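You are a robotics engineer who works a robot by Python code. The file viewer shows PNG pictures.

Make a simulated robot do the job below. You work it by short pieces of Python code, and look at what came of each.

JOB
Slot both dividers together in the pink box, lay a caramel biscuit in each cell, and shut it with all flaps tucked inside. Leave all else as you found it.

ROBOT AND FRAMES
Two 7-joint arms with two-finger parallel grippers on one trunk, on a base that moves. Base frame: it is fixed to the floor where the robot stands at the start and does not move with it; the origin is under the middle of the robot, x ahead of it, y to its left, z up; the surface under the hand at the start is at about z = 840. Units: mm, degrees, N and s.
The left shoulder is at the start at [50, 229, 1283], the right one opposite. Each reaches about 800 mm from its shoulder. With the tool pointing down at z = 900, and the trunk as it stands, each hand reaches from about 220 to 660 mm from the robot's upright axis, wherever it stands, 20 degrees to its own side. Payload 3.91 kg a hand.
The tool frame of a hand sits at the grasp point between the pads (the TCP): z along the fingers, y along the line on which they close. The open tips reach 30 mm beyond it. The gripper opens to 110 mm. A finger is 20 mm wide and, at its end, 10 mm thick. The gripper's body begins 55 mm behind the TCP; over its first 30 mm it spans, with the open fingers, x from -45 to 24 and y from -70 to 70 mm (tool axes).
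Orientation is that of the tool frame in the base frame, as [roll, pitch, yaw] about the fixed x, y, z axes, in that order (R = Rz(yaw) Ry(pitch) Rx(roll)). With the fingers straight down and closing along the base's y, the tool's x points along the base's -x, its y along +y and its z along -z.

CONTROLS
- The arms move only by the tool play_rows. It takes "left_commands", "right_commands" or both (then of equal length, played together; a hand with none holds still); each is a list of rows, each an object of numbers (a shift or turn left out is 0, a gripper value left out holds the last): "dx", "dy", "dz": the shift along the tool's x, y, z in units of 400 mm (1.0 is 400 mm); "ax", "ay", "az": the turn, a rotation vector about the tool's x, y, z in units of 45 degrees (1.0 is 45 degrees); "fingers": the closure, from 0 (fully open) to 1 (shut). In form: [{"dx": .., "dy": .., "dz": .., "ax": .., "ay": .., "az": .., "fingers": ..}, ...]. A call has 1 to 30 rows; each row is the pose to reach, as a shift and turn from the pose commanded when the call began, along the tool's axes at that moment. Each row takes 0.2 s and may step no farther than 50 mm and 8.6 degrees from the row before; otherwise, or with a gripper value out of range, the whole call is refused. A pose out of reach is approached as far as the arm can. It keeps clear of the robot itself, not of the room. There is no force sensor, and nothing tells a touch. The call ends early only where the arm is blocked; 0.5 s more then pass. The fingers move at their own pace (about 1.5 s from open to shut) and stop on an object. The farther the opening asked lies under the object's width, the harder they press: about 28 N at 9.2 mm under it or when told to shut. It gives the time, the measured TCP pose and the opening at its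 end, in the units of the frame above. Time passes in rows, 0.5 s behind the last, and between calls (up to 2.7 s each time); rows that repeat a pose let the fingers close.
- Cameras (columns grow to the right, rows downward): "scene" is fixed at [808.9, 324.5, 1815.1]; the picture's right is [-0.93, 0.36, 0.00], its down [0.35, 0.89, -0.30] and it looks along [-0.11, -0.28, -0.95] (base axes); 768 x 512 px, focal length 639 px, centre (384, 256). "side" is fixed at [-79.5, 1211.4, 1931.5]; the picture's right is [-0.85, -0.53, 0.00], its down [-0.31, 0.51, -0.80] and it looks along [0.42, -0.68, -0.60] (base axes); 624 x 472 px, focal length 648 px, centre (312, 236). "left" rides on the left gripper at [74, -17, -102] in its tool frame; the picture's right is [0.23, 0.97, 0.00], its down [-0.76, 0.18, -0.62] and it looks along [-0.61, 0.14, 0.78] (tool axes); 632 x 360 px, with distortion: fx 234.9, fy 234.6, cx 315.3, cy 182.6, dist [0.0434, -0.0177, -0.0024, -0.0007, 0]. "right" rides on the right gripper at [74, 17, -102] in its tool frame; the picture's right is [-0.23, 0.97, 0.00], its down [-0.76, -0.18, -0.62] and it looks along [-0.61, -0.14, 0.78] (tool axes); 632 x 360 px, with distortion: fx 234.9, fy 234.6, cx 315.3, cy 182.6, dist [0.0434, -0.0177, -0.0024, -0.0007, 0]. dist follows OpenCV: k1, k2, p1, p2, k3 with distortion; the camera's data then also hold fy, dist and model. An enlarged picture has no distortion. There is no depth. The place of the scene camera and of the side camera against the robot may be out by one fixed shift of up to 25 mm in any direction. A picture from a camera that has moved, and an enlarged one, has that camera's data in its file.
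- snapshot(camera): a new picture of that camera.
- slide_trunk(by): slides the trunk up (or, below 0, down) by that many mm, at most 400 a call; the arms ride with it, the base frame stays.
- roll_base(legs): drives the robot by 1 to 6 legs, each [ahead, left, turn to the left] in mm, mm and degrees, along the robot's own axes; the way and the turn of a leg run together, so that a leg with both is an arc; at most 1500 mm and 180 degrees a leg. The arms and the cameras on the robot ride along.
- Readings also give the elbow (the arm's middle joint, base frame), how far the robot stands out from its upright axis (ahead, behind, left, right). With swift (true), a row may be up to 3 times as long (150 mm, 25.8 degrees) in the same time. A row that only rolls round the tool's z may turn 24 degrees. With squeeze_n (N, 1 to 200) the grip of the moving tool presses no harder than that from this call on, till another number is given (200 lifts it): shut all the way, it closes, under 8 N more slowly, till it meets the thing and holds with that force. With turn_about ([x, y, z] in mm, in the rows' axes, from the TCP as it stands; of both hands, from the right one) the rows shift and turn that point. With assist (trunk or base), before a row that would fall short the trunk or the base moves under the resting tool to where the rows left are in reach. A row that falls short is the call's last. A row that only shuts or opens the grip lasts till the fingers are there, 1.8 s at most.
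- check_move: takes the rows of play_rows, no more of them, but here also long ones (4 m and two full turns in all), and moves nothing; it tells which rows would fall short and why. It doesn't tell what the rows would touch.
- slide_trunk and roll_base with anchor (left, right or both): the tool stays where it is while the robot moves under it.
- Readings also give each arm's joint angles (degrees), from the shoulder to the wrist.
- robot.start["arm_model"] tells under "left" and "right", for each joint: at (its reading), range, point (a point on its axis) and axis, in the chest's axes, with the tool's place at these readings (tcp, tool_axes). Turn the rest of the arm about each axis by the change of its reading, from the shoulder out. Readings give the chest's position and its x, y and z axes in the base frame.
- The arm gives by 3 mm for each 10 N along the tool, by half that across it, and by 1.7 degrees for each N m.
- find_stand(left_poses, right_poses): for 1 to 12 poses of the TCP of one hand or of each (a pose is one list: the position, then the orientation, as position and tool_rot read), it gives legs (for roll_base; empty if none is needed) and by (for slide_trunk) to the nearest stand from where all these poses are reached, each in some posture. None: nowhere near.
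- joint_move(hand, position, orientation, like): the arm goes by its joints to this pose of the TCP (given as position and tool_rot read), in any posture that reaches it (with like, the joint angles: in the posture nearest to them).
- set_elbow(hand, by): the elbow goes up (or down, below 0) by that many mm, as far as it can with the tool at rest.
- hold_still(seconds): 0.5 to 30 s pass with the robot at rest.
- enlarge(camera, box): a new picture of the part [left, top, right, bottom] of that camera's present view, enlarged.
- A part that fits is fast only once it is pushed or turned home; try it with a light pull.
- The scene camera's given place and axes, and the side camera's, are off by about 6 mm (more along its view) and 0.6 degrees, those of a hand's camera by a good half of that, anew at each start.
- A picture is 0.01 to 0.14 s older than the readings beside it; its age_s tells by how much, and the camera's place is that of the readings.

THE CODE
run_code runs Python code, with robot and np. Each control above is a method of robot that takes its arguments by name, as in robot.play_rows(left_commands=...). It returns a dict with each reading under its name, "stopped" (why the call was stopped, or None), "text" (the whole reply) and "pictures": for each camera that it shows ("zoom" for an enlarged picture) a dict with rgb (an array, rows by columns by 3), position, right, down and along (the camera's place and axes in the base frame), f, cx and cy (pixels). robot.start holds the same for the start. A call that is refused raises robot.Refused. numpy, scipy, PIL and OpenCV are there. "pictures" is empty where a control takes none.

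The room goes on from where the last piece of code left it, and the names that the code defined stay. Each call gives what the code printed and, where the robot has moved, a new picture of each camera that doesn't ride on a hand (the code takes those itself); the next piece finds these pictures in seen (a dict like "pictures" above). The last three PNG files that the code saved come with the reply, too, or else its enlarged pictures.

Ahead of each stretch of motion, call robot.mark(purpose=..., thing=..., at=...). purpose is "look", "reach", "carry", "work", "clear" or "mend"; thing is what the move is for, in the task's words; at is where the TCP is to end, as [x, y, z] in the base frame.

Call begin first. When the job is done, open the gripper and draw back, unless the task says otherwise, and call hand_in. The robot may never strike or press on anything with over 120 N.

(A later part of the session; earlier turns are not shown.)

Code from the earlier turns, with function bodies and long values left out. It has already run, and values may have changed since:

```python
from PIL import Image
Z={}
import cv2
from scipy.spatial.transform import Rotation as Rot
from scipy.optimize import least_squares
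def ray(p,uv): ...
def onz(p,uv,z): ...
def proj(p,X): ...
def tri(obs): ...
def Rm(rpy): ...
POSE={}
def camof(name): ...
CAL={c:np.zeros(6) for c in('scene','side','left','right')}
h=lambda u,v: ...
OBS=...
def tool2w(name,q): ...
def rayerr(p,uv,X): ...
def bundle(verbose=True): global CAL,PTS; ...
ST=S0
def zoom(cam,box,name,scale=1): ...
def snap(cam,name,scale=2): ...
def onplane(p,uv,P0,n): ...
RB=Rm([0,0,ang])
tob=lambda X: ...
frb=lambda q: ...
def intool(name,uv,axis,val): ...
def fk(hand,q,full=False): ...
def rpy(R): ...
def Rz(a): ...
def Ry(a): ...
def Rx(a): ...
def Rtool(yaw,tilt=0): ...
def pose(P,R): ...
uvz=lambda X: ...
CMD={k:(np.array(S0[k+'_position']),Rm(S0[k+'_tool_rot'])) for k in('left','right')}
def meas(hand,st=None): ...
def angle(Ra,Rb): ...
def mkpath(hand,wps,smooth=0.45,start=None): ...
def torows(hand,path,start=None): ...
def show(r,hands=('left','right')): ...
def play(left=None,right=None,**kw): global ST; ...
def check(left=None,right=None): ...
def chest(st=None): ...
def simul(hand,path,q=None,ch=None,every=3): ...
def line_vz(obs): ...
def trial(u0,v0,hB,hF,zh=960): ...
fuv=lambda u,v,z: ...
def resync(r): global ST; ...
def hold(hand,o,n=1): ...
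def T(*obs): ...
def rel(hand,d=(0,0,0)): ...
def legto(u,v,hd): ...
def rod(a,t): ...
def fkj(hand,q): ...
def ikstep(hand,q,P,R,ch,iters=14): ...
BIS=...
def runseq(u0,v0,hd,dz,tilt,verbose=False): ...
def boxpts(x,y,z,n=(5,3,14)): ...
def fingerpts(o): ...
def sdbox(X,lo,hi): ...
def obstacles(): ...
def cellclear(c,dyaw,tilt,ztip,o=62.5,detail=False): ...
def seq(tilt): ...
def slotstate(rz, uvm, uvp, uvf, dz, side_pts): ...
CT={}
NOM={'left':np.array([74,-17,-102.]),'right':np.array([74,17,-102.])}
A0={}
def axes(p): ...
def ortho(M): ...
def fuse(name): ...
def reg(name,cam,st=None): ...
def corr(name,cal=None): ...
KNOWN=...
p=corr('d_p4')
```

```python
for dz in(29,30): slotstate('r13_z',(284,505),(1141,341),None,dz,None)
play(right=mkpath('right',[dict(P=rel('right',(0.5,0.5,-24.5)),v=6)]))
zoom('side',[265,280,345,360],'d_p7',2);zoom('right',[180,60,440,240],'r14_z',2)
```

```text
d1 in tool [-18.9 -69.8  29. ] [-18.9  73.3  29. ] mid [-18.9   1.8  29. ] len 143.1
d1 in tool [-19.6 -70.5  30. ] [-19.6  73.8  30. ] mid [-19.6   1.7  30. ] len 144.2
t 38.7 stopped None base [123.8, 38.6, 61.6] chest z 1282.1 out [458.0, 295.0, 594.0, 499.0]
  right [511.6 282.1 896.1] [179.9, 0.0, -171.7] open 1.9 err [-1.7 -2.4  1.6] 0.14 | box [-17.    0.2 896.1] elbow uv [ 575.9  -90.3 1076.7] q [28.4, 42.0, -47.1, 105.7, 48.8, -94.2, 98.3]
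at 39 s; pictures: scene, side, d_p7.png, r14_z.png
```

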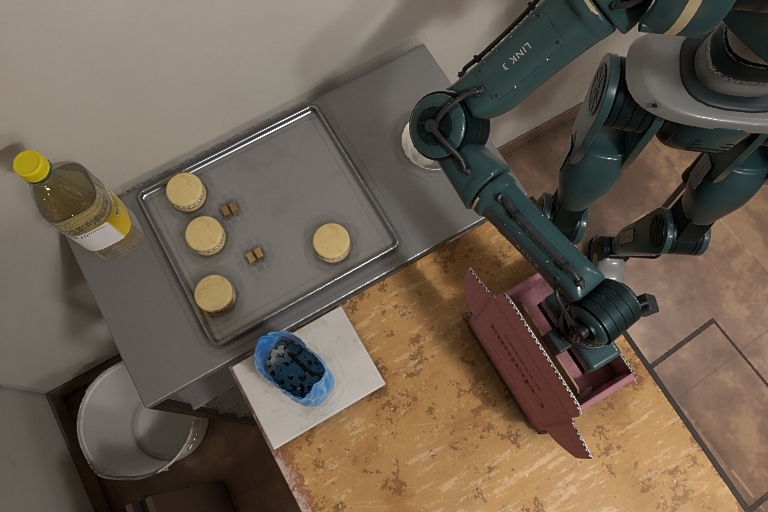

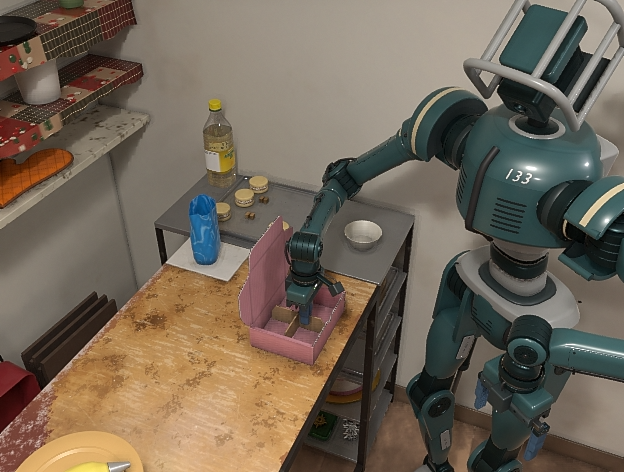

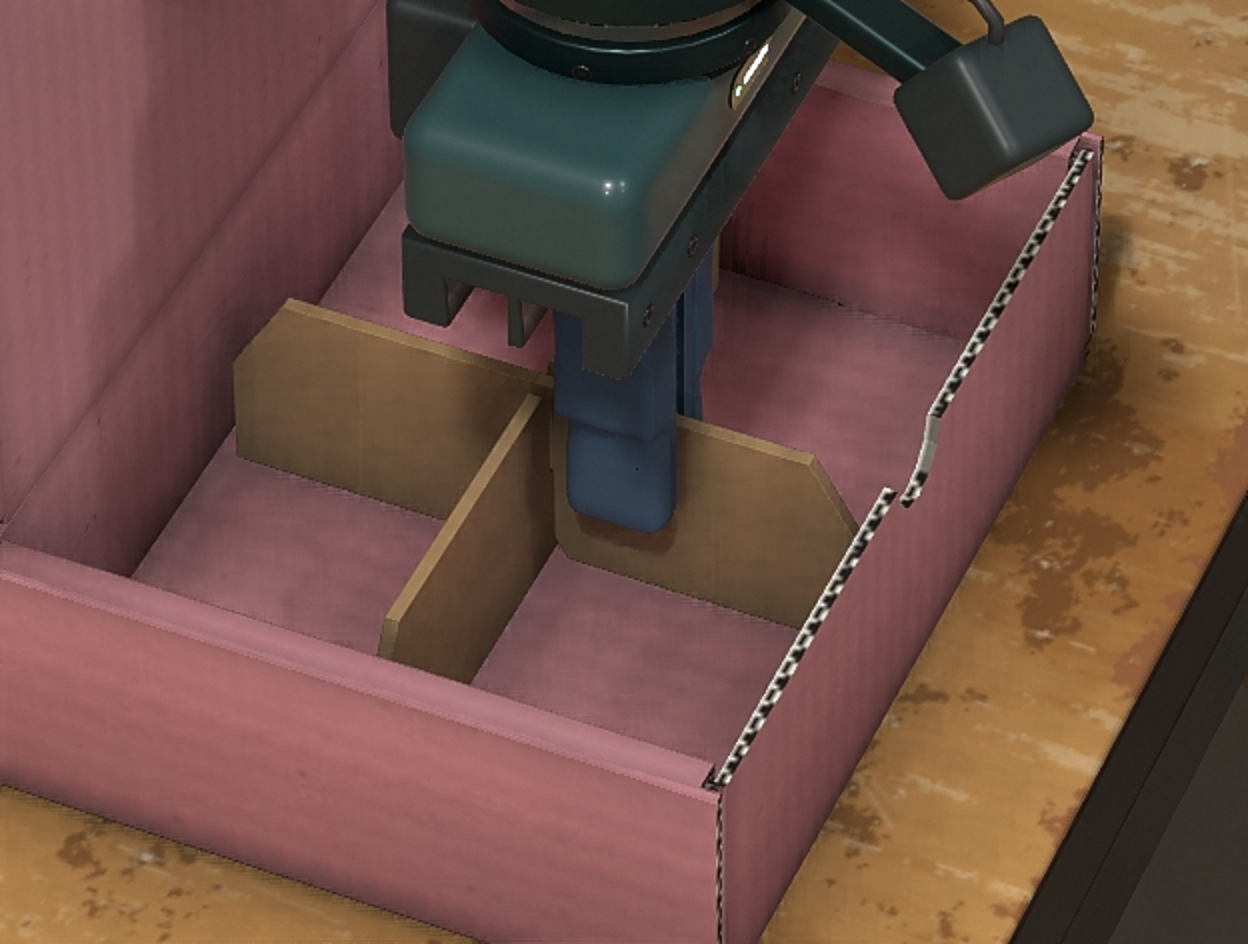

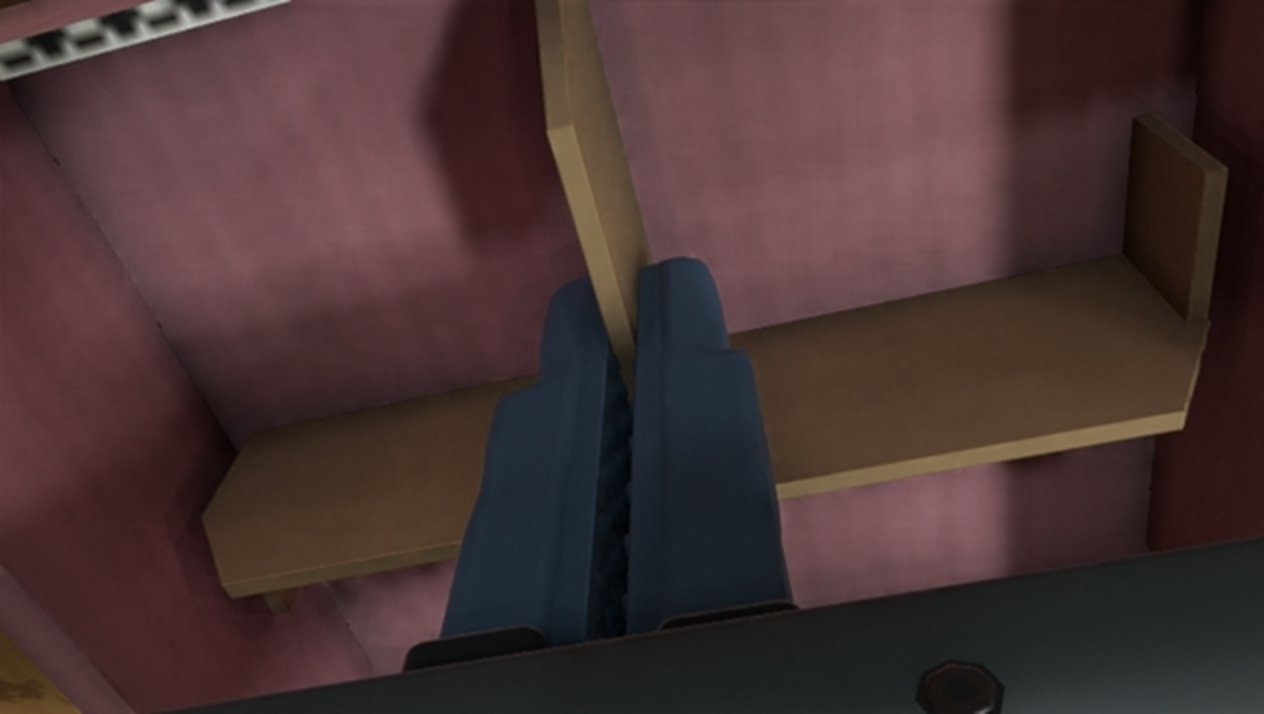

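```python
for dz in(7,8): slotstate('r14_z',(227,590),(1185,420),None,dz,None)
zoom('scene',[150,160,360,325],'s_t3',1);zoom('side',[205,165,305,245],'d_t3',1)
def bmask(name):
    im=Z[name]['rgb'];hsv=cv2.cvtColor(im,cv2.COLOR_RGB2HSV).astype(int)
    return ((hsv[...,0]>=17)&(hsv[...,0]<=30)&(hsv[...,1]>70)&(hsv[...,2]>90)).astype(np.uint8)
def bpts(c,rad=29.3,z0=844,H=31.,rr=4.):
    a=np.linspace(0,2*np.pi,72,endpoint=False);out=[]
    for t in np.linspace(0,np.pi/2,5):
        r=rad-rr+rr*np.cos(t)
        for z in(z0+H-rr+rr*np.sin(t),z0+rr-rr*np.sin(t)): out.append(np.stack([c[0]+r*np.cos(a),c[1]+r*np.sin(a),np.full(72,z)],1))
    return np.vstack(out)
def drawb(name,cs,out,scale=2,**kw):
    im=cv2.resize(Z[name]['rgb'],None,fx=scale,fy=scale,interpolation=cv2.INTER_CUBIC).copy()
    for c in cs:
        hull=cv2.convexHull((proj(corr(name),bpts(c,**kw))*scale).astype(np.float32));cv2.polylines(im,[(hull*16).astype(np.int32)],True,(255,0,0),1,cv2.LINE_AA,4)
    Image.fromarray(im).save(out+'.png')
def edgepts(name,c,**kw):
    # points on the outline of the biscuit near c: strongest yellow-to-other step along each normal
    p=corr(name);im=Z[name]['rgb'].astype(np.float32);Y=cv2.GaussianBlur((im[...,0]+im[...,1])/2-im[...,2],(0,0),0.8)
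    hull=cv2.convexHull(proj(p,bpts(c,**kw)).astype(np.float32))[:,0];m=hull.mean(0);out=[]
    from scipy.ndimage import map_coordinates
    rpx=np.linalg.norm(hull-m,axis=1).mean();s=np.linspace(-0.2,0.2,81)*rpx
    for q in hull:
        n=(q-m)/np.linalg.norm(q-m);xy=q+s[:,None]*n
        if xy.min()<2 or xy[:,0].max()>im.shape[1]-3 or xy[:,1].max()>im.shape[0]-3: continue
        v=map_coordinates(Y,[xy[:,1]-0.5,xy[:,0]-0.5],order=1);g=np.gradient(v);i=g.argmin()
        if v[:10].mean()>35 and v[-10:].mean()<22 and 5<i<75: out.append(xy[i])
    return np.array(out)
def fitb(names,c,free=False,**kw):
    c=np.array(c[:2],float);kw=dict(dict(rad=BR_,z0=BZ0,H=BH),**kw)
    for it in range(3):
        E=[(n,edgepts(n,c,**kw)) for n in names];E=[(corr(n),e) for n,e in E if len(e)]
        def res(x):
            k=dict(kw)
            if free:k.update(rad=x[2],z0=x[3],H=x[4])
            r=[]
            for p,e in E:
                hull=cv2.convexHull(proj(p,bpts(x[:2],**k)).astype(np.float32));sc=np.linalg.norm(p['position']-[*x[:2],860])/p['f']
                r+=[cv2.pointPolygonTest(hull,(float(a),float(b)),True)*sc for a,b in e]
            return np.array(r)
        x0=np.r_[c,kw['rad'],kw['z0'],kw['H']] if free else c
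        s=least_squares(lambda d:res(x0+d-1),np.ones(len(x0)),diff_step=0.05,loss='soft_l1',f_scale=0.3);x=x0+s.x-1;c=x[:2]
        if free:kw.update(rad=x[2],z0=x[3],H=x[4])
    return x,[len(e) for p,e in E],round(float(np.sqrt(np.mean(s.fun**2))),2)
BR_,BZ0,BH=29.3,843.5,31.
BIS['b1']=onz(corr('s_t2'),h(1086,518),874)
for b in BIS: print(b,BIS[b],fitb(['s_t3','d_t3'],BIS[b],free=(b in('b2','b3'))))
drawb('s_t3',BIS.values(),'o1');drawb('d_t3',BIS.values(),'o2')
```

```text
d1 in tool [-17.5 -71.3   7. ] [-17.8  70.4   7. ] mid [-17.6  -0.4   7. ] len 141.7
d1 in tool [-18.3 -72.1   8. ] [-18.6  70.9   8. ] mid [-18.5  -0.6   8. ] len 143.1
b1 [770.1  11.  874. ] (array([769.6,   9.9]), [64, 15], 0.49)
b2 [950.9 -72.7 875. ] (array([949.7, -74.3,  28.7, 844.8,  31.7]), [57, 61], 0.11)
b3 [ 957.9 -155.2  875. ] (array([ 956.7, -156.7,   28.7,  844.8,   31.7]), [53, 68], 0.14)
b4 [964.9  22.7 875. ] (array([965.,  22.]), [56, 43], 1.18)
at 39 s; pictures: d_t3.png, o1.png, o2.png
```

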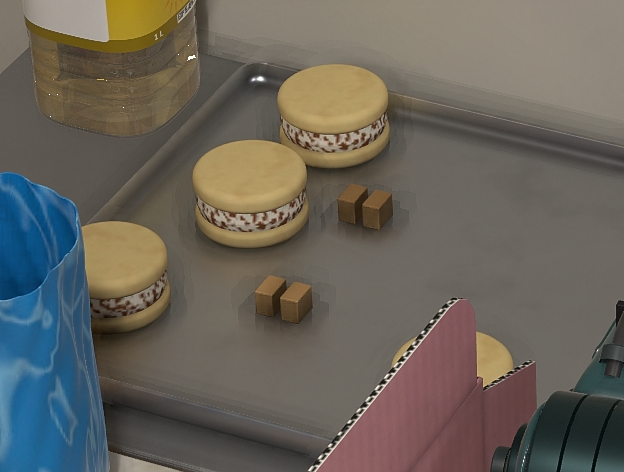

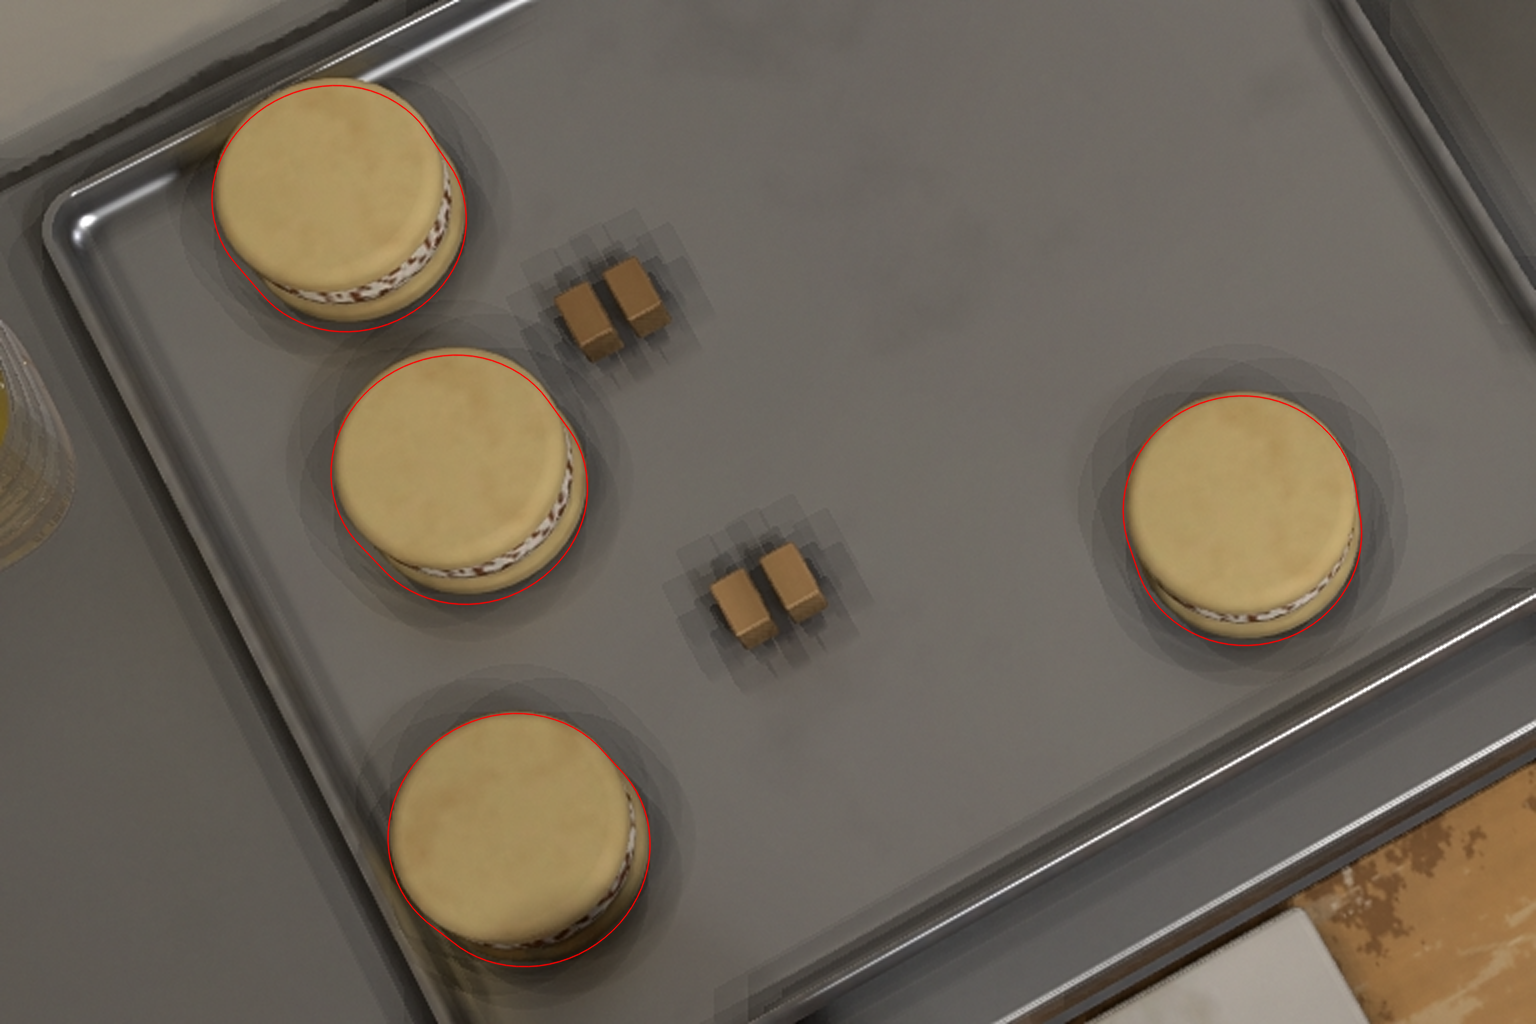

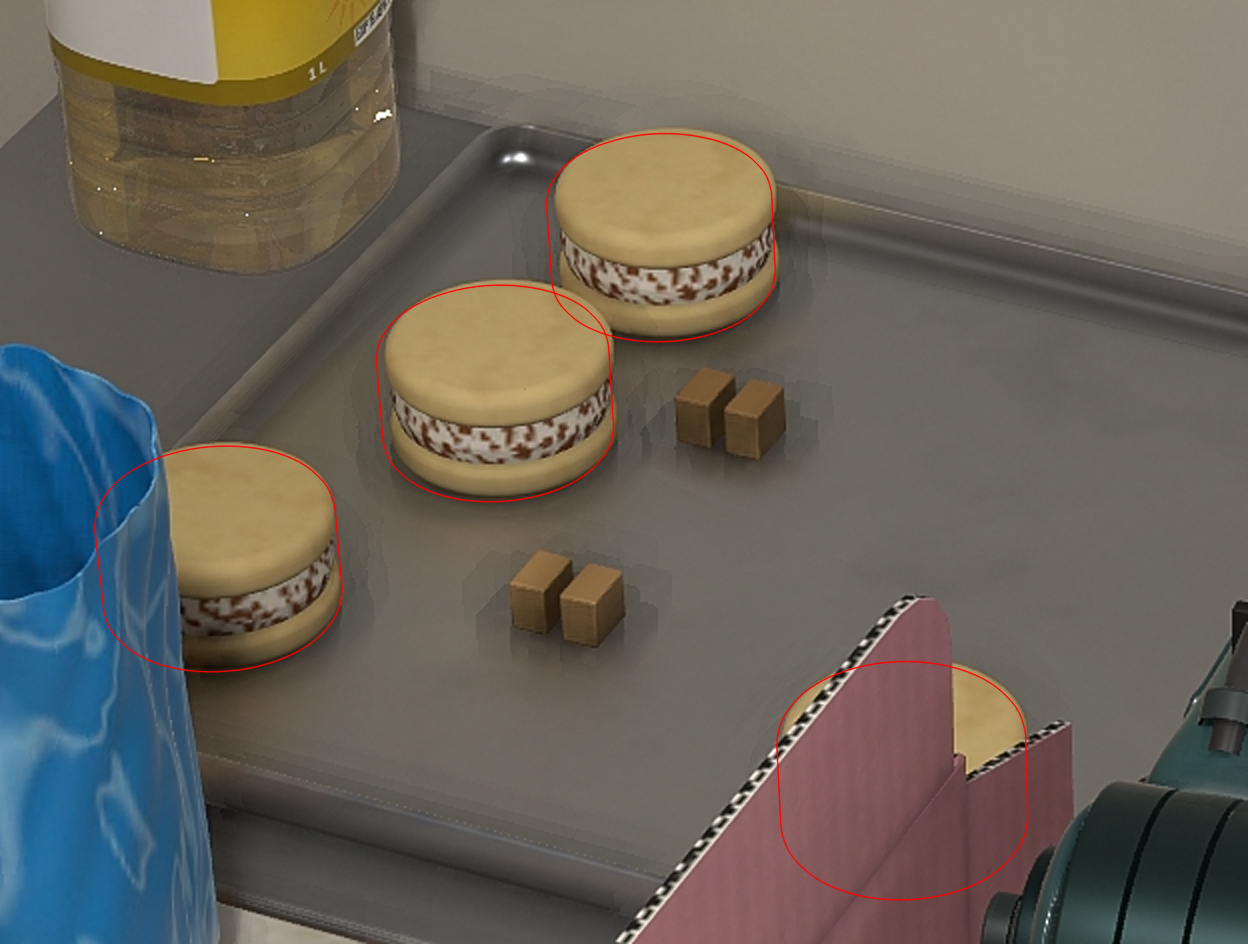

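```python
BR_,BZ0,BH=28.7,844.8,31.7
for b in BIS:
    x,n,e=fitb(['s_t3'],BIS[b]);BIS[b]=np.array([x[0],x[1],876.5]);print(b,uvz(BIS[b]),n,e)
TILT=16;RBIS=Rtool(8.2,TILT)
tip2tcp=lambda X,R=RBIS:np.array(X,float)-30*R[:,2]
robot.mark(purpose='clear',thing='second divider',at=list(rel('right',(0,0,48))))
play(right=hold('right',16))
CMD['right']=(CMD['right'][0]+RB@[-1.2,-1.2,0],CMD['right'][1])
B=BIS['b1']
robot.mark(purpose='reach',thing='first caramel biscuit',at=list(tip2tcp([B[0],B[1],864.5])))
pr=mkpath('right',[dict(P=rel('right',(0,0,46)),v=26),dict(P=fuv(568,110,950),R=Rtool(8.2,6),o=40,v=40),dict(P=fuv(592,15,948),R=Rtool(8.2,12),o=60),dict(P=fuv(690,-60,942),R=RBIS,o=76),dict(P=tip2tcp([B[0],B[1],900]),v=32)],smooth=0.6)
simul('right',pr,every=4)
play(right=pr)
zoom('right',[170,20,470,240],'rb1',2);zoom('side',[240,270,364,372],'d_p8',2);zoom('scene',[505,265,635,415],'s_p8',2)
```

```text
b1 [763.  -99.8 876.5] [71] 0.09
b2 [ 929.4 -209.1  876.5] [57] 0.11
b3 [ 924.5 -291.8  876.5] [53] 0.13
b4 [ 957.5 -115.6  876.5] [58] 1.45
t 39.3 stopped None base [123.8, 38.7, 61.6] chest z 1282.4 out [458.0, 295.0, 594.0, 499.0]
  right [510.6 282.4 892.7] [-180.0, 0.0, -171.7] open 16.3 err [-2.7 -2.1 -1.8] 0.1 | box [-17.9   0.6 892.7] elbow uv [ 574.6  -93.  1079.3] q [28.2, 41.9, -47.3, 105.4, 48.5, -93.8, 98.2]
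0 tcp uv [547.5 207.1 901.5] q [ 29.  42. -47. 106.  49. -95.  98.] err 0.1 elbow uv [ 577.  -92. 1079.]
4 tcp uv [564.2 128.3 947.9] q [ 22.  59. -41. 123.  53. -95. 102.] err 0.0 elbow uv [ 595. -168. 1127.]
8 tcp uv [617.2  -3.7 946.5] q [  0.  96. -40. 132.  51. -60. 108.] err 0.0 elbow uv [ 600. -249. 1303.]
12 tcp uv [727.2 -82.9 934.4] q [ -3. 107. -48. 113.  61. -34.  92.] err 0.0 elbow uv [ 594. -242. 1359.]
14 tcp uv [754.7 -99.8 928.8] q [ -5. 107. -48. 106.  68. -30.  83.] err 0.0 elbow uv [ 596. -241. 1355.]
t 42.9 stopped None base [123.8, 38.7, 61.6] chest z 1283.0 out [351.0, 295.0, 594.0, 615.0]
  right [761.4   9.  929.5] [-179.7, 16.0, -171.5] open 75.6 err [0.1 0.1 0.7] 0.36 | box [ 191.3 -305.8  929.5] elbow uv [ 595.4 -239.5 1357.2] q [-4.1, 106.1, -48.5, 106.2, 67.1, -30.8, 83.4]
at 43 s; pictures: scene, side, rb1.png, d_p8.png, s_p8.png
```

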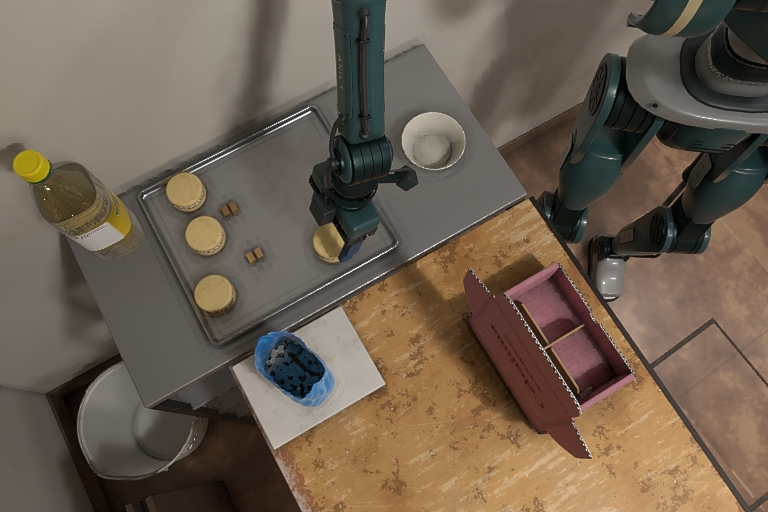

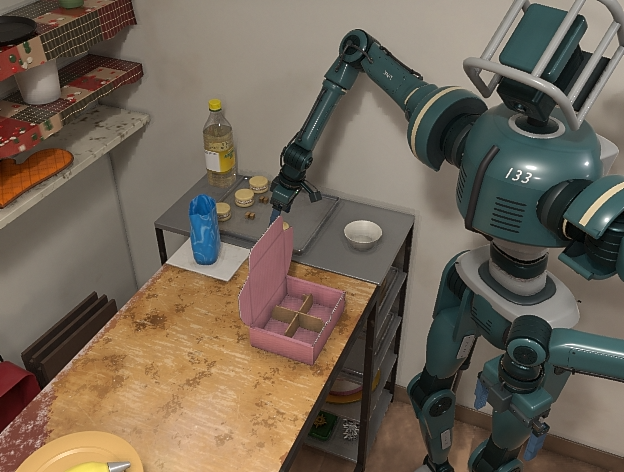

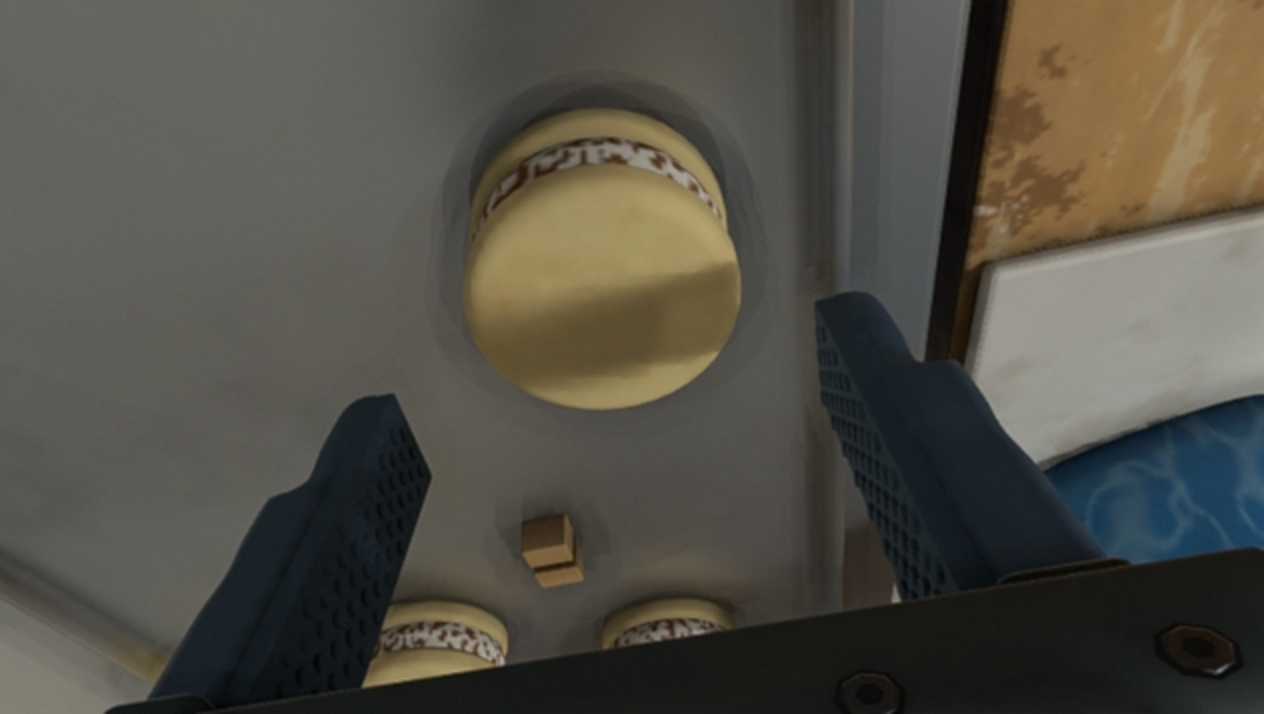

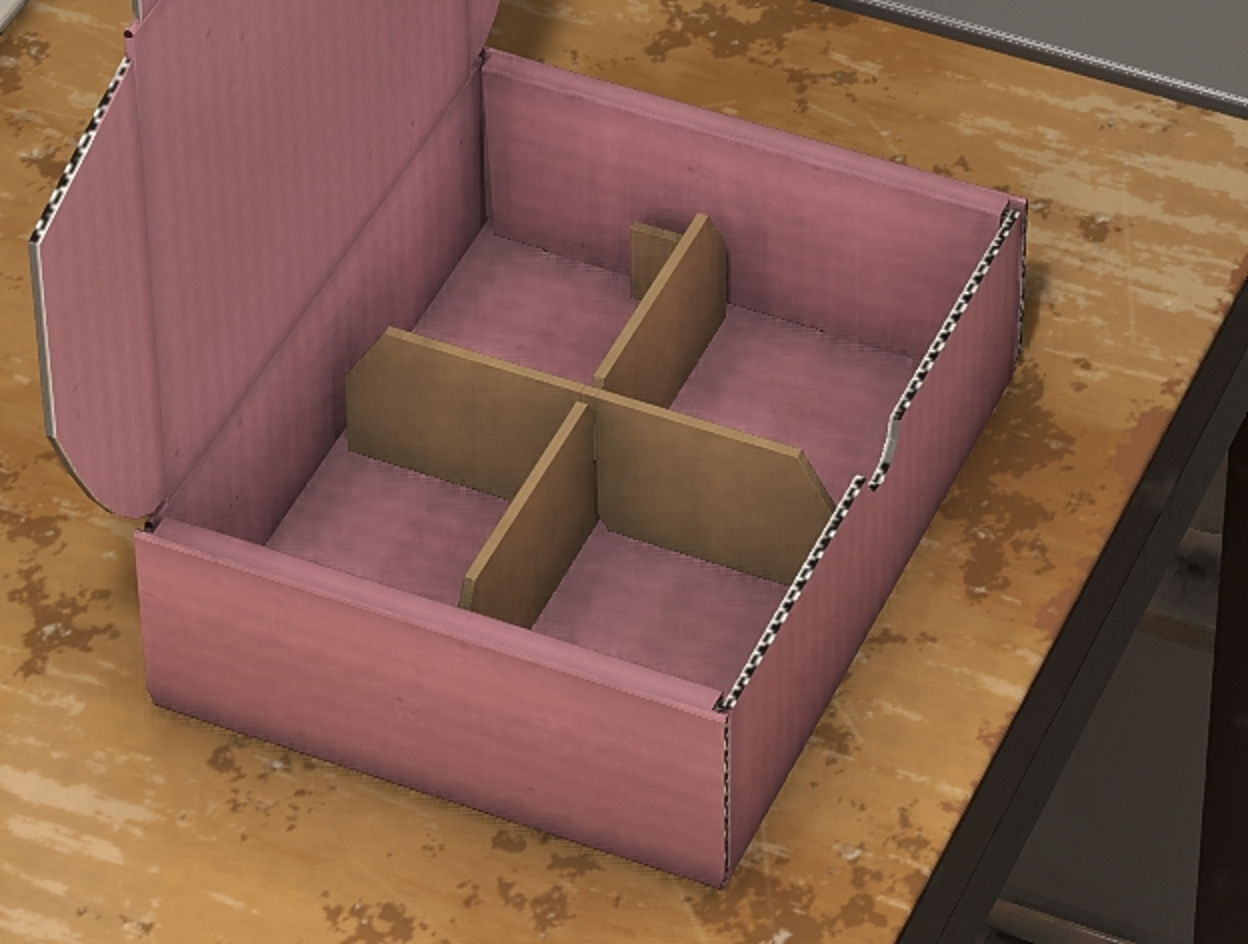

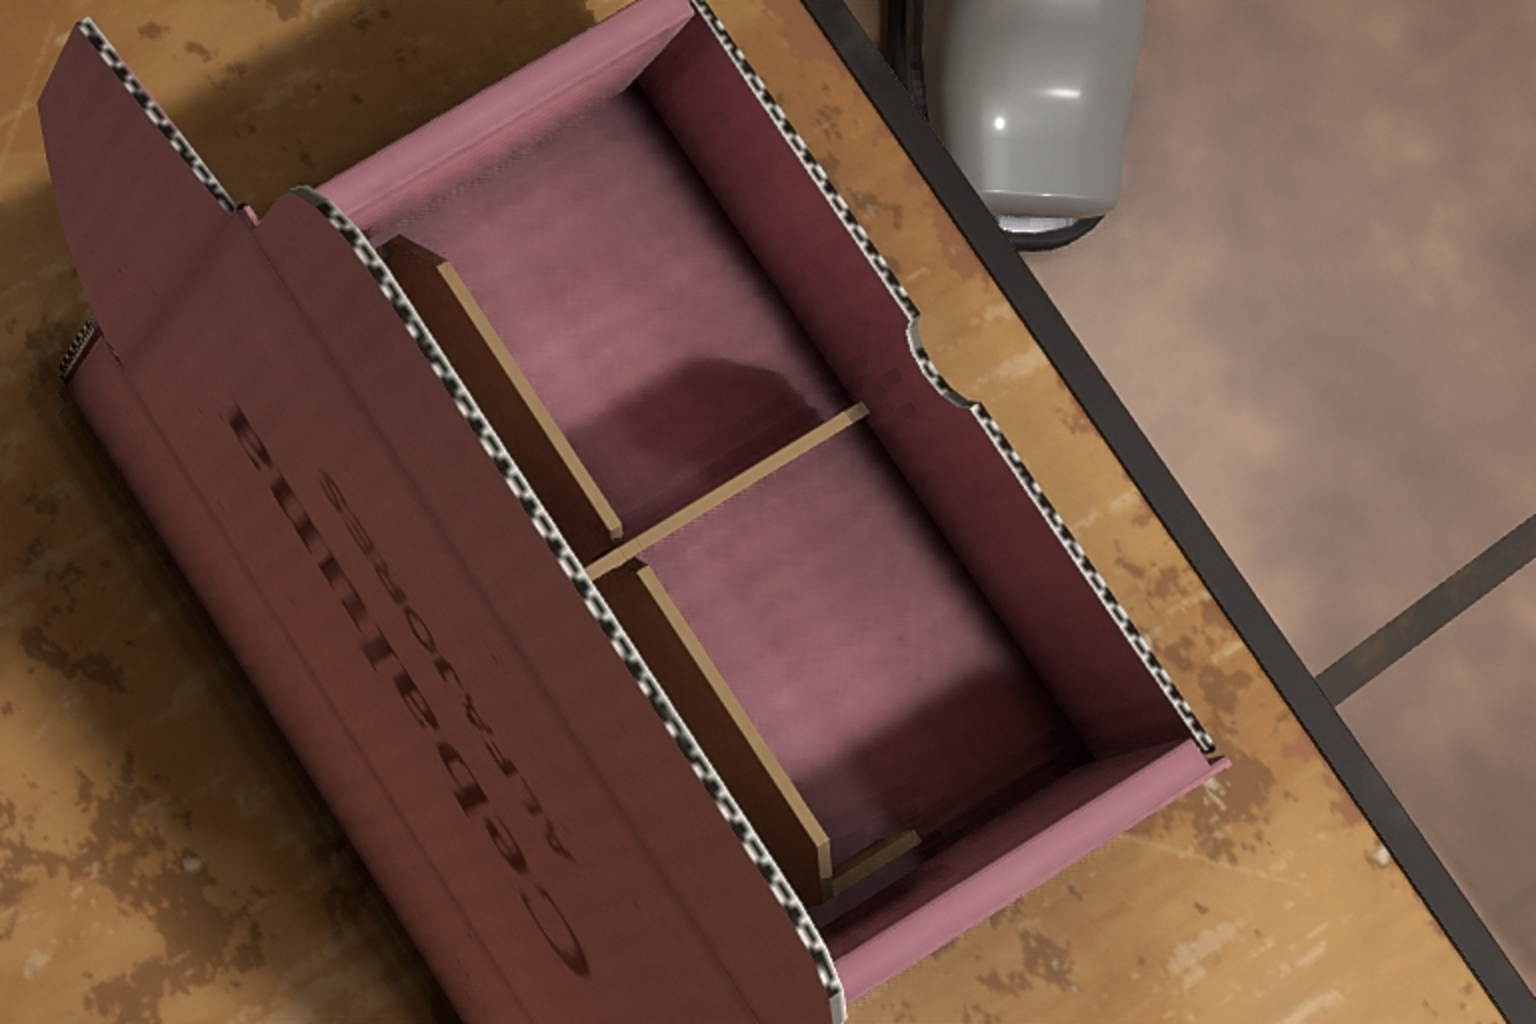

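```python
for nm,o in dict(cross=[('s_p8',h(628,550)),('d_p8',h(590,392))],tm=[('s_p8',h(445,263)),('d_p8',h(702,215))],tp=[('s_p8',h(824,843)),('d_p8',h(470,578))],d2f=[('s_p8',h(829,428)),('d_p8',h(800,454))]).items():
    X,e=T(*o);print(nm,tob(X),e)
def fitb3(name,c):
    # x, y and base height of a biscuit of known size from one hand picture
    x=np.array([c[0],c[1],BZ0 if len(c)<3 else c[2]-BH],float);p=corr(name)
    for it in range(3):
        e=edgepts(name,x,rad=BR_,z0=x[2],H=BH)
        def res(x):
            hull=cv2.convexHull(proj(p,bpts(x[:2],rad=BR_,z0=x[2],H=BH)).astype(np.float32));sc=np.linalg.norm(p['position']-[*x[:2],860])/p['f']
            return np.array([cv2.pointPolygonTest(hull,(float(a),float(b)),True)*sc for a,b in e])
        s=least_squares(lambda d:res(x+d-1),np.ones(3),diff_step=0.05,loss='soft_l1',f_scale=0.3);x=x+s.x-1
    return x+[0,0,BH],len(e),round(float(np.sqrt(np.mean(s.fun**2))),2)
def tipof(name): return tool2w(name,(0,0,30))
x,n,e=fitb3('rb1',BIS['b1']);print('hand fit top',uvz(x),n,e,'map',uvz(BIS['b1']),'tip',uvz(tipof('rb1')))
x2,n,e=fitb(['rb1'],BIS['b1']);print('fixed z',uvz([*x2,0]),n,e)
```

```text
cross [  2.3  -1.2 887.5] [0.0, 0.0]
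tm [  2.2 -72.5 888.6] [0.4, 0.4]
tp [  1.7  70.3 888.3] [0.2, 0.2]
d2f [-52.5  -2.4 885. ] [1.8, 1.8]
hand fit top [ 763.  -100.1  876.3] 59 0.09 map [763.  -99.8 876.5] tip [761.5 -99.6 900.4]
fixed z [ 762.9 -100.1    0. ] [59] 0.12
at 43 s; pictures: none, as the robot has not moved
```

```python
def pick(name,B,du=2.):
    x,n,e=fitb3(name,B);tip=tipof(name);d=x+RB@[du,0,0]-[0,0,12]-tip
    print('fit',uvz(x),n,e,'move',uvz(d))
    assert n>25 and e<0.6 and np.linalg.norm(d[:2])<9 and -45<d[2]<-25
    P,R=CMD['right'];pr=mkpath('right',[dict(P=P+d*[1,1,0.5],v=20),dict(P=P+d,o=68,v=16)])
    play(right=pr+[(P+d,R,0.)],squeeze_n=8)
pick('rb1',BIS['b1'])
zoom('right',[170,20,470,240],'rb1g',2)
x,n,e=fitb3('rb1g',BIS['b1']);print('held: top rel tip',uvz(x-tipof('rb1g')),n,e)
```

```text
fit [ 763.  -100.1  876.3] 59 0.09 move [  3.5  -0.5 -36. ]
t 45.4 stopped None base [123.8, 38.7, 61.6] chest z 1283.0 out [351.0, 295.0, 594.0, 617.0]
  right [764.4   8.7 892. ] [-179.7, 15.9, -171.4] open 56.8 err [-0.4 -0.2 -0.8] 0.44 | box [ 194.2 -306.5  892. ] elbow uv [ 599.7 -251.3 1315.5] q [-5.0, 98.7, -47.4, 100.8, 63.0, -32.1, 82.7]
held: top rel tip [-2.9 -0.6 12.2] 35 0.08
at 45 s; pictures: scene, side, rb1g.png
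```

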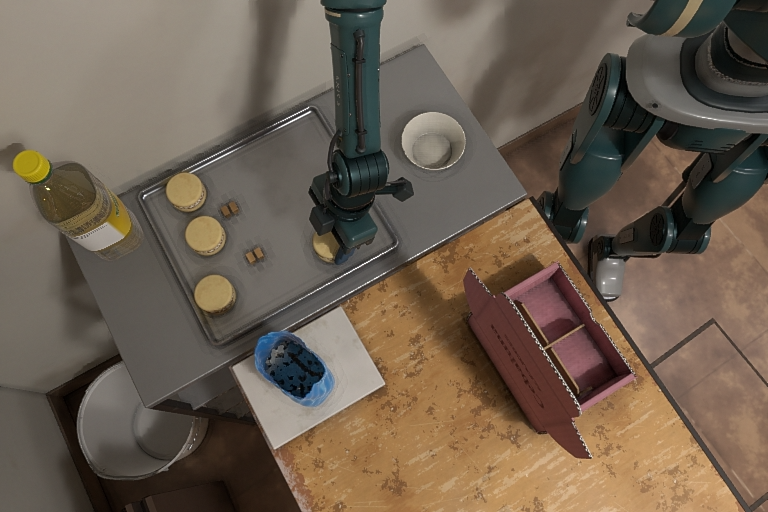

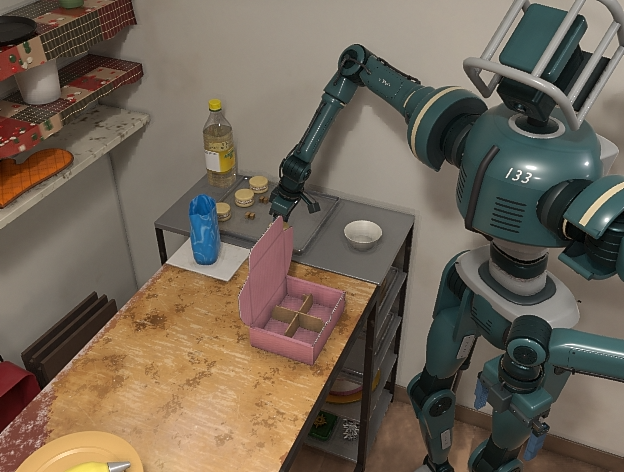

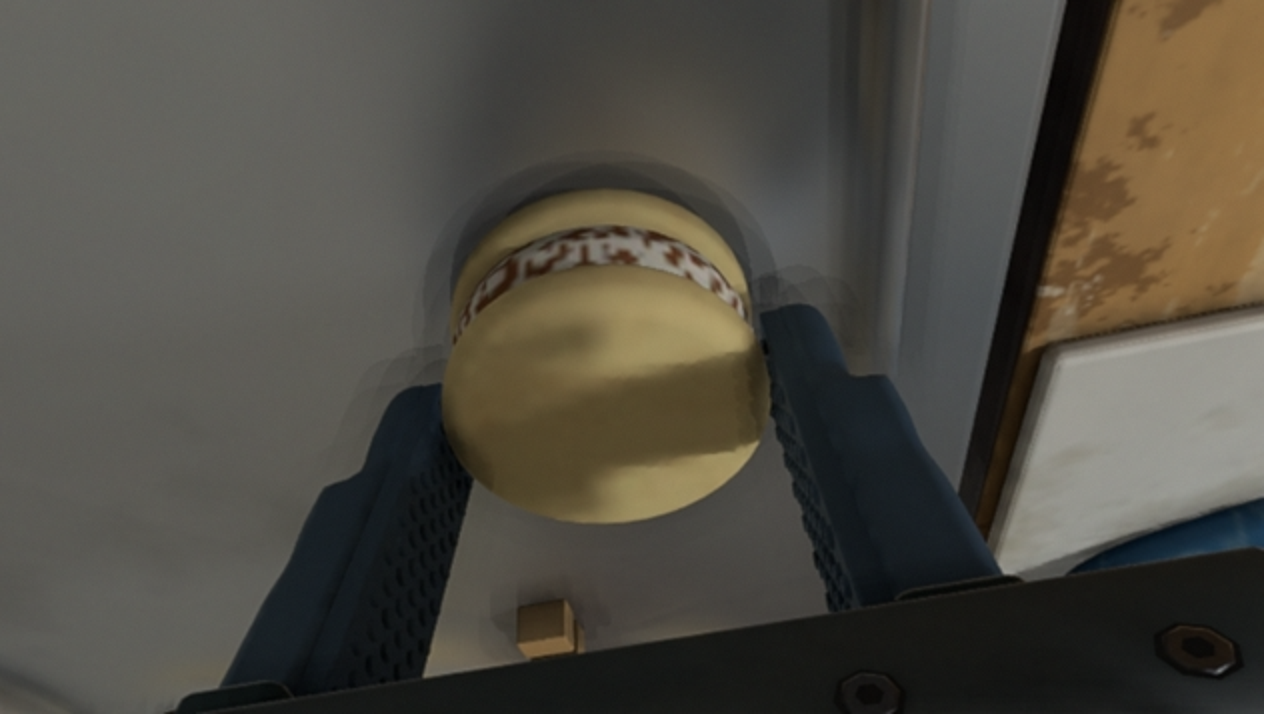

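```python
def carry(cell,du,via,thing):
    robot.mark(purpose='carry',thing=thing,at=list(tip2tcp(frb([cell[0]+du,cell[1],863]))))
    P,R=CMD['right']
    W=[dict(P=P+[0,0,32],v=22)]+[dict(P=tip2tcp(fuv(*w)),v=42) for w in via]+[dict(P=tip2tcp(fuv(592,18,940)),v=40),dict(P=tip2tcp(frb([min(cell[0]+du,28),cell[1]-55,936])),v=38),dict(P=tip2tcp(frb([cell[0]+du-1.5,cell[1],921])),v=22)]
    pr=mkpath('right',W,smooth=0.6);simul('right',pr,every=5);play(right=pr)
carry((39.5,44.4),2.9,[(690,-50,936)],'first caramel biscuit into the back left cell')
snap('right','rc1');zoom('side',[240,270,364,372],'d_c1',2)
```

```text
0 tcp uv [ 758.1 -100.3  899.2] q [ -5. 100. -48. 102.  64. -31.  83.] err 0.0 elbow uv [ 600. -246. 1323.]
5 tcp uv [640.8 -21.6 966.4] q [  1. 105. -43. 132.  51. -53. 109.] err 0.0 elbow uv [ 594. -245. 1350.]
10 tcp uv [583.5 141.2 966.1] q [  22.   54.  -40.  125.   40. -103.  102.] err 0.0 elbow uv [ 591. -151. 1112.]
15 tcp uv [596.2 250.4 949.8] q [  38.   37.  -49.  103.   36. -103.   97.] err 0.1 elbow uv [ 583.  -44. 1089.]
t 49.0 stopped None base [123.8, 38.7, 61.6] chest z 1282.5 out [512.0, 295.0, 594.0, 472.0]
  right [553.7 331.7 948.5] [-179.7, 16.0, -171.4] open 56.8 err [-0.7 -1.2 -1.3] 0.43 | box [ 31.8  43.3 948.5] elbow uv [ 575.8  -45.5 1083.1] q [36.8, 35.8, -47.5, 102.6, 34.5, -104.0, 95.9]
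at 49 s; pictures: scene, side, rc1.png, d_c1.png
```

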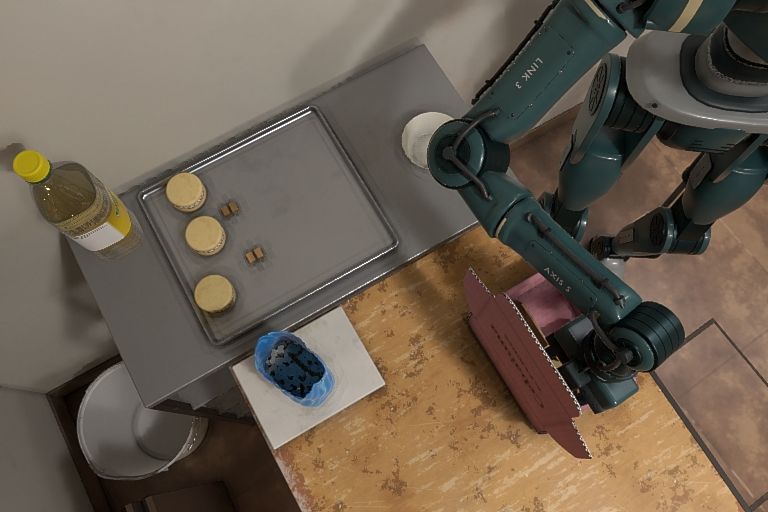

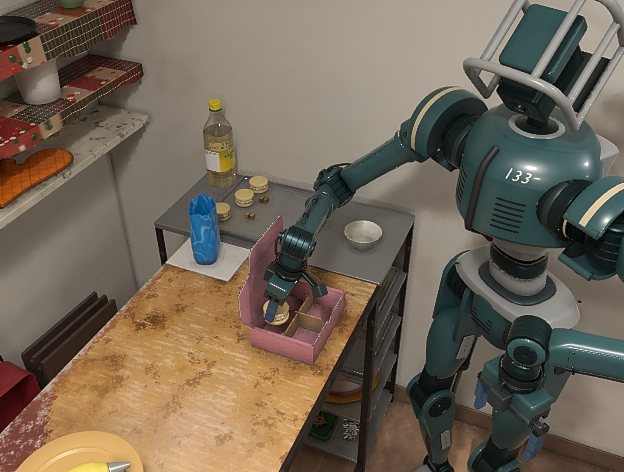

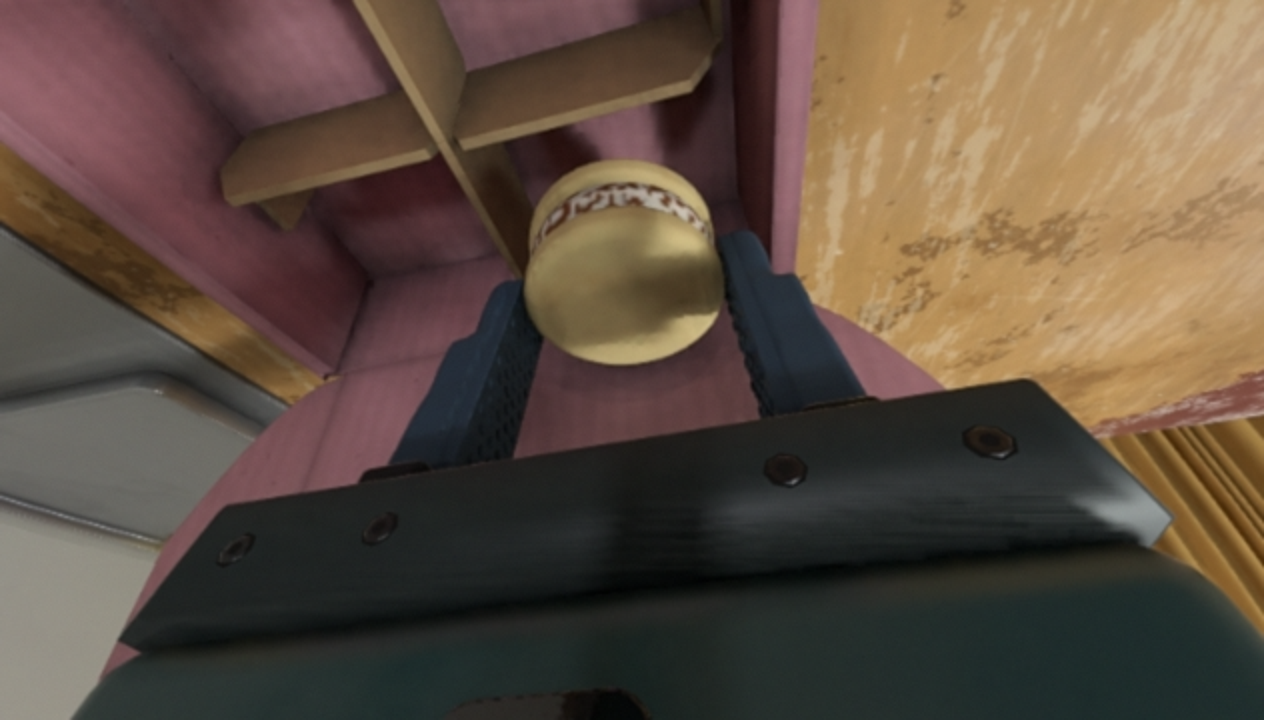

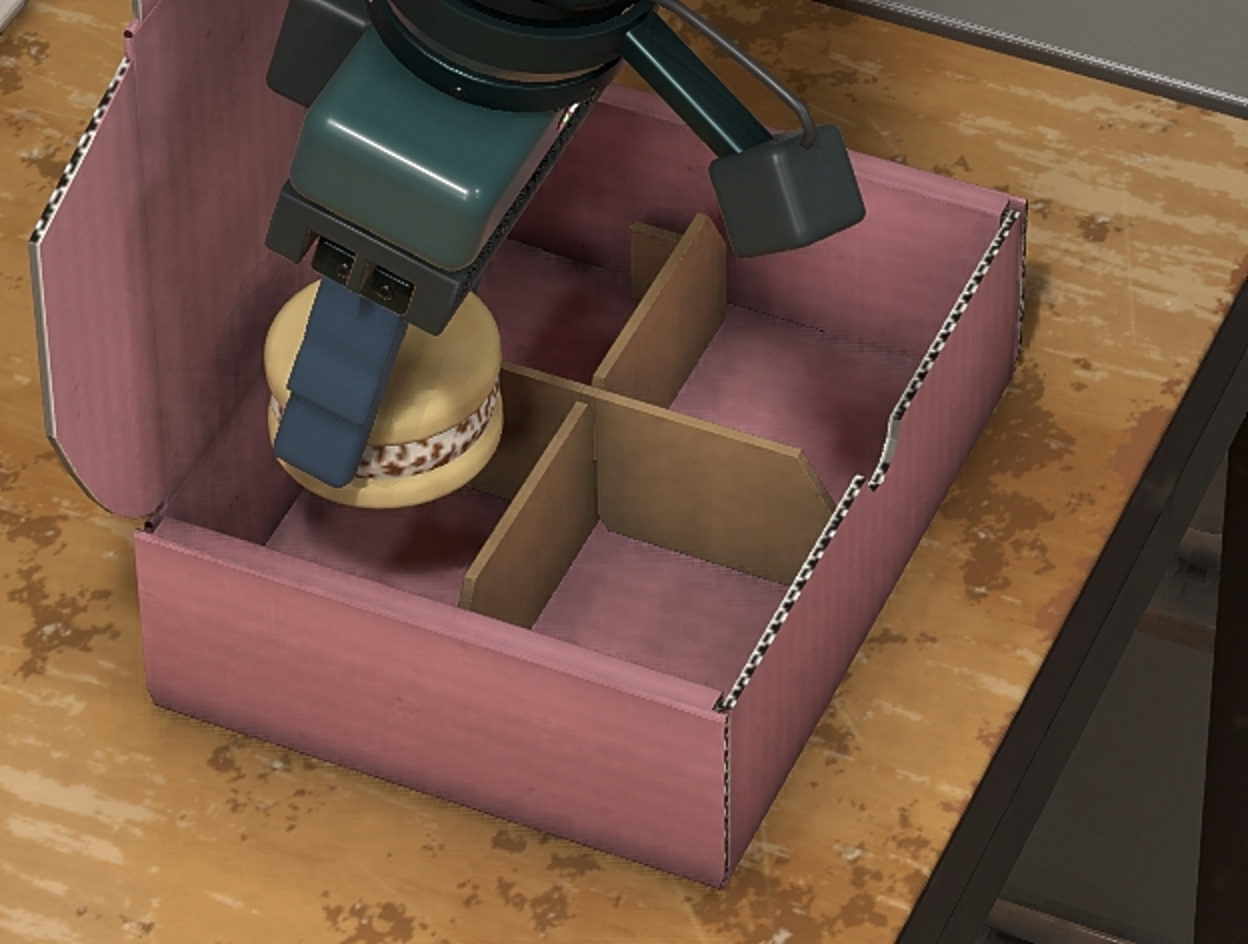

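```python
def d1fix(name,a,b):
    # top corners of the first divider (143.0 apart) -> their height and middle as this picture's pose sees them
    p=corr(name);f=lambda z:np.linalg.norm(onz(p,h(*a),z)-onz(p,h(*b),z))-143.0
    from scipy.optimize import brentq
    z=brentq(f,870,905);A,B=tob(onz(p,h(*a),z)),tob(onz(p,h(*b),z));print('d1',A,B,'mid',(A+B)/2);return (A+B)/2
m=d1fix('rc1',(230,201),(692,88))
p=corr('rc1');print('cross',tob(onz(p,h(446,148),m[2])),'d2',tob(onz(p,h(362,0),m[2])),tob(onz(p,h(510,258),m[2])))
print('rim',[tob(onz(p,h(*uv),m[2]+10.7)) for uv in[(778,100),(775,240),(810,100),(799,240)]])
print('tip',tob(tipof('rc1')))
zoom('right',[170,20,470,240],'rc1z',2);x,n,e=fitb3('rc1z',tipof('rc1z')+RB@[-2.9,0,12.2]);print('held: top rel tip',uvz(x-tipof('rc1z')),n,e)
```

```text
d1 [  1.6 -71.4 888.6] [  2.2  71.6 888.6] mid [  1.9   0.1 888.6]
cross [  1.4   0.2 888.6] d2 [-34.    0.3 888.6] [ 43.7   0.6 888.6]
rim [array([  5.4,  91.8, 899.3]), array([ 51.2,  92.6, 899.3]), array([  7.5,  99.9, 899.3]), array([ 53.4, 100.5, 899.3])]
tip [ 39.4  43.7 919.2]
held: top rel tip [-3.1 -0.4 12.3] 59 0.14
at 49 s; pictures: rc1z.png
```

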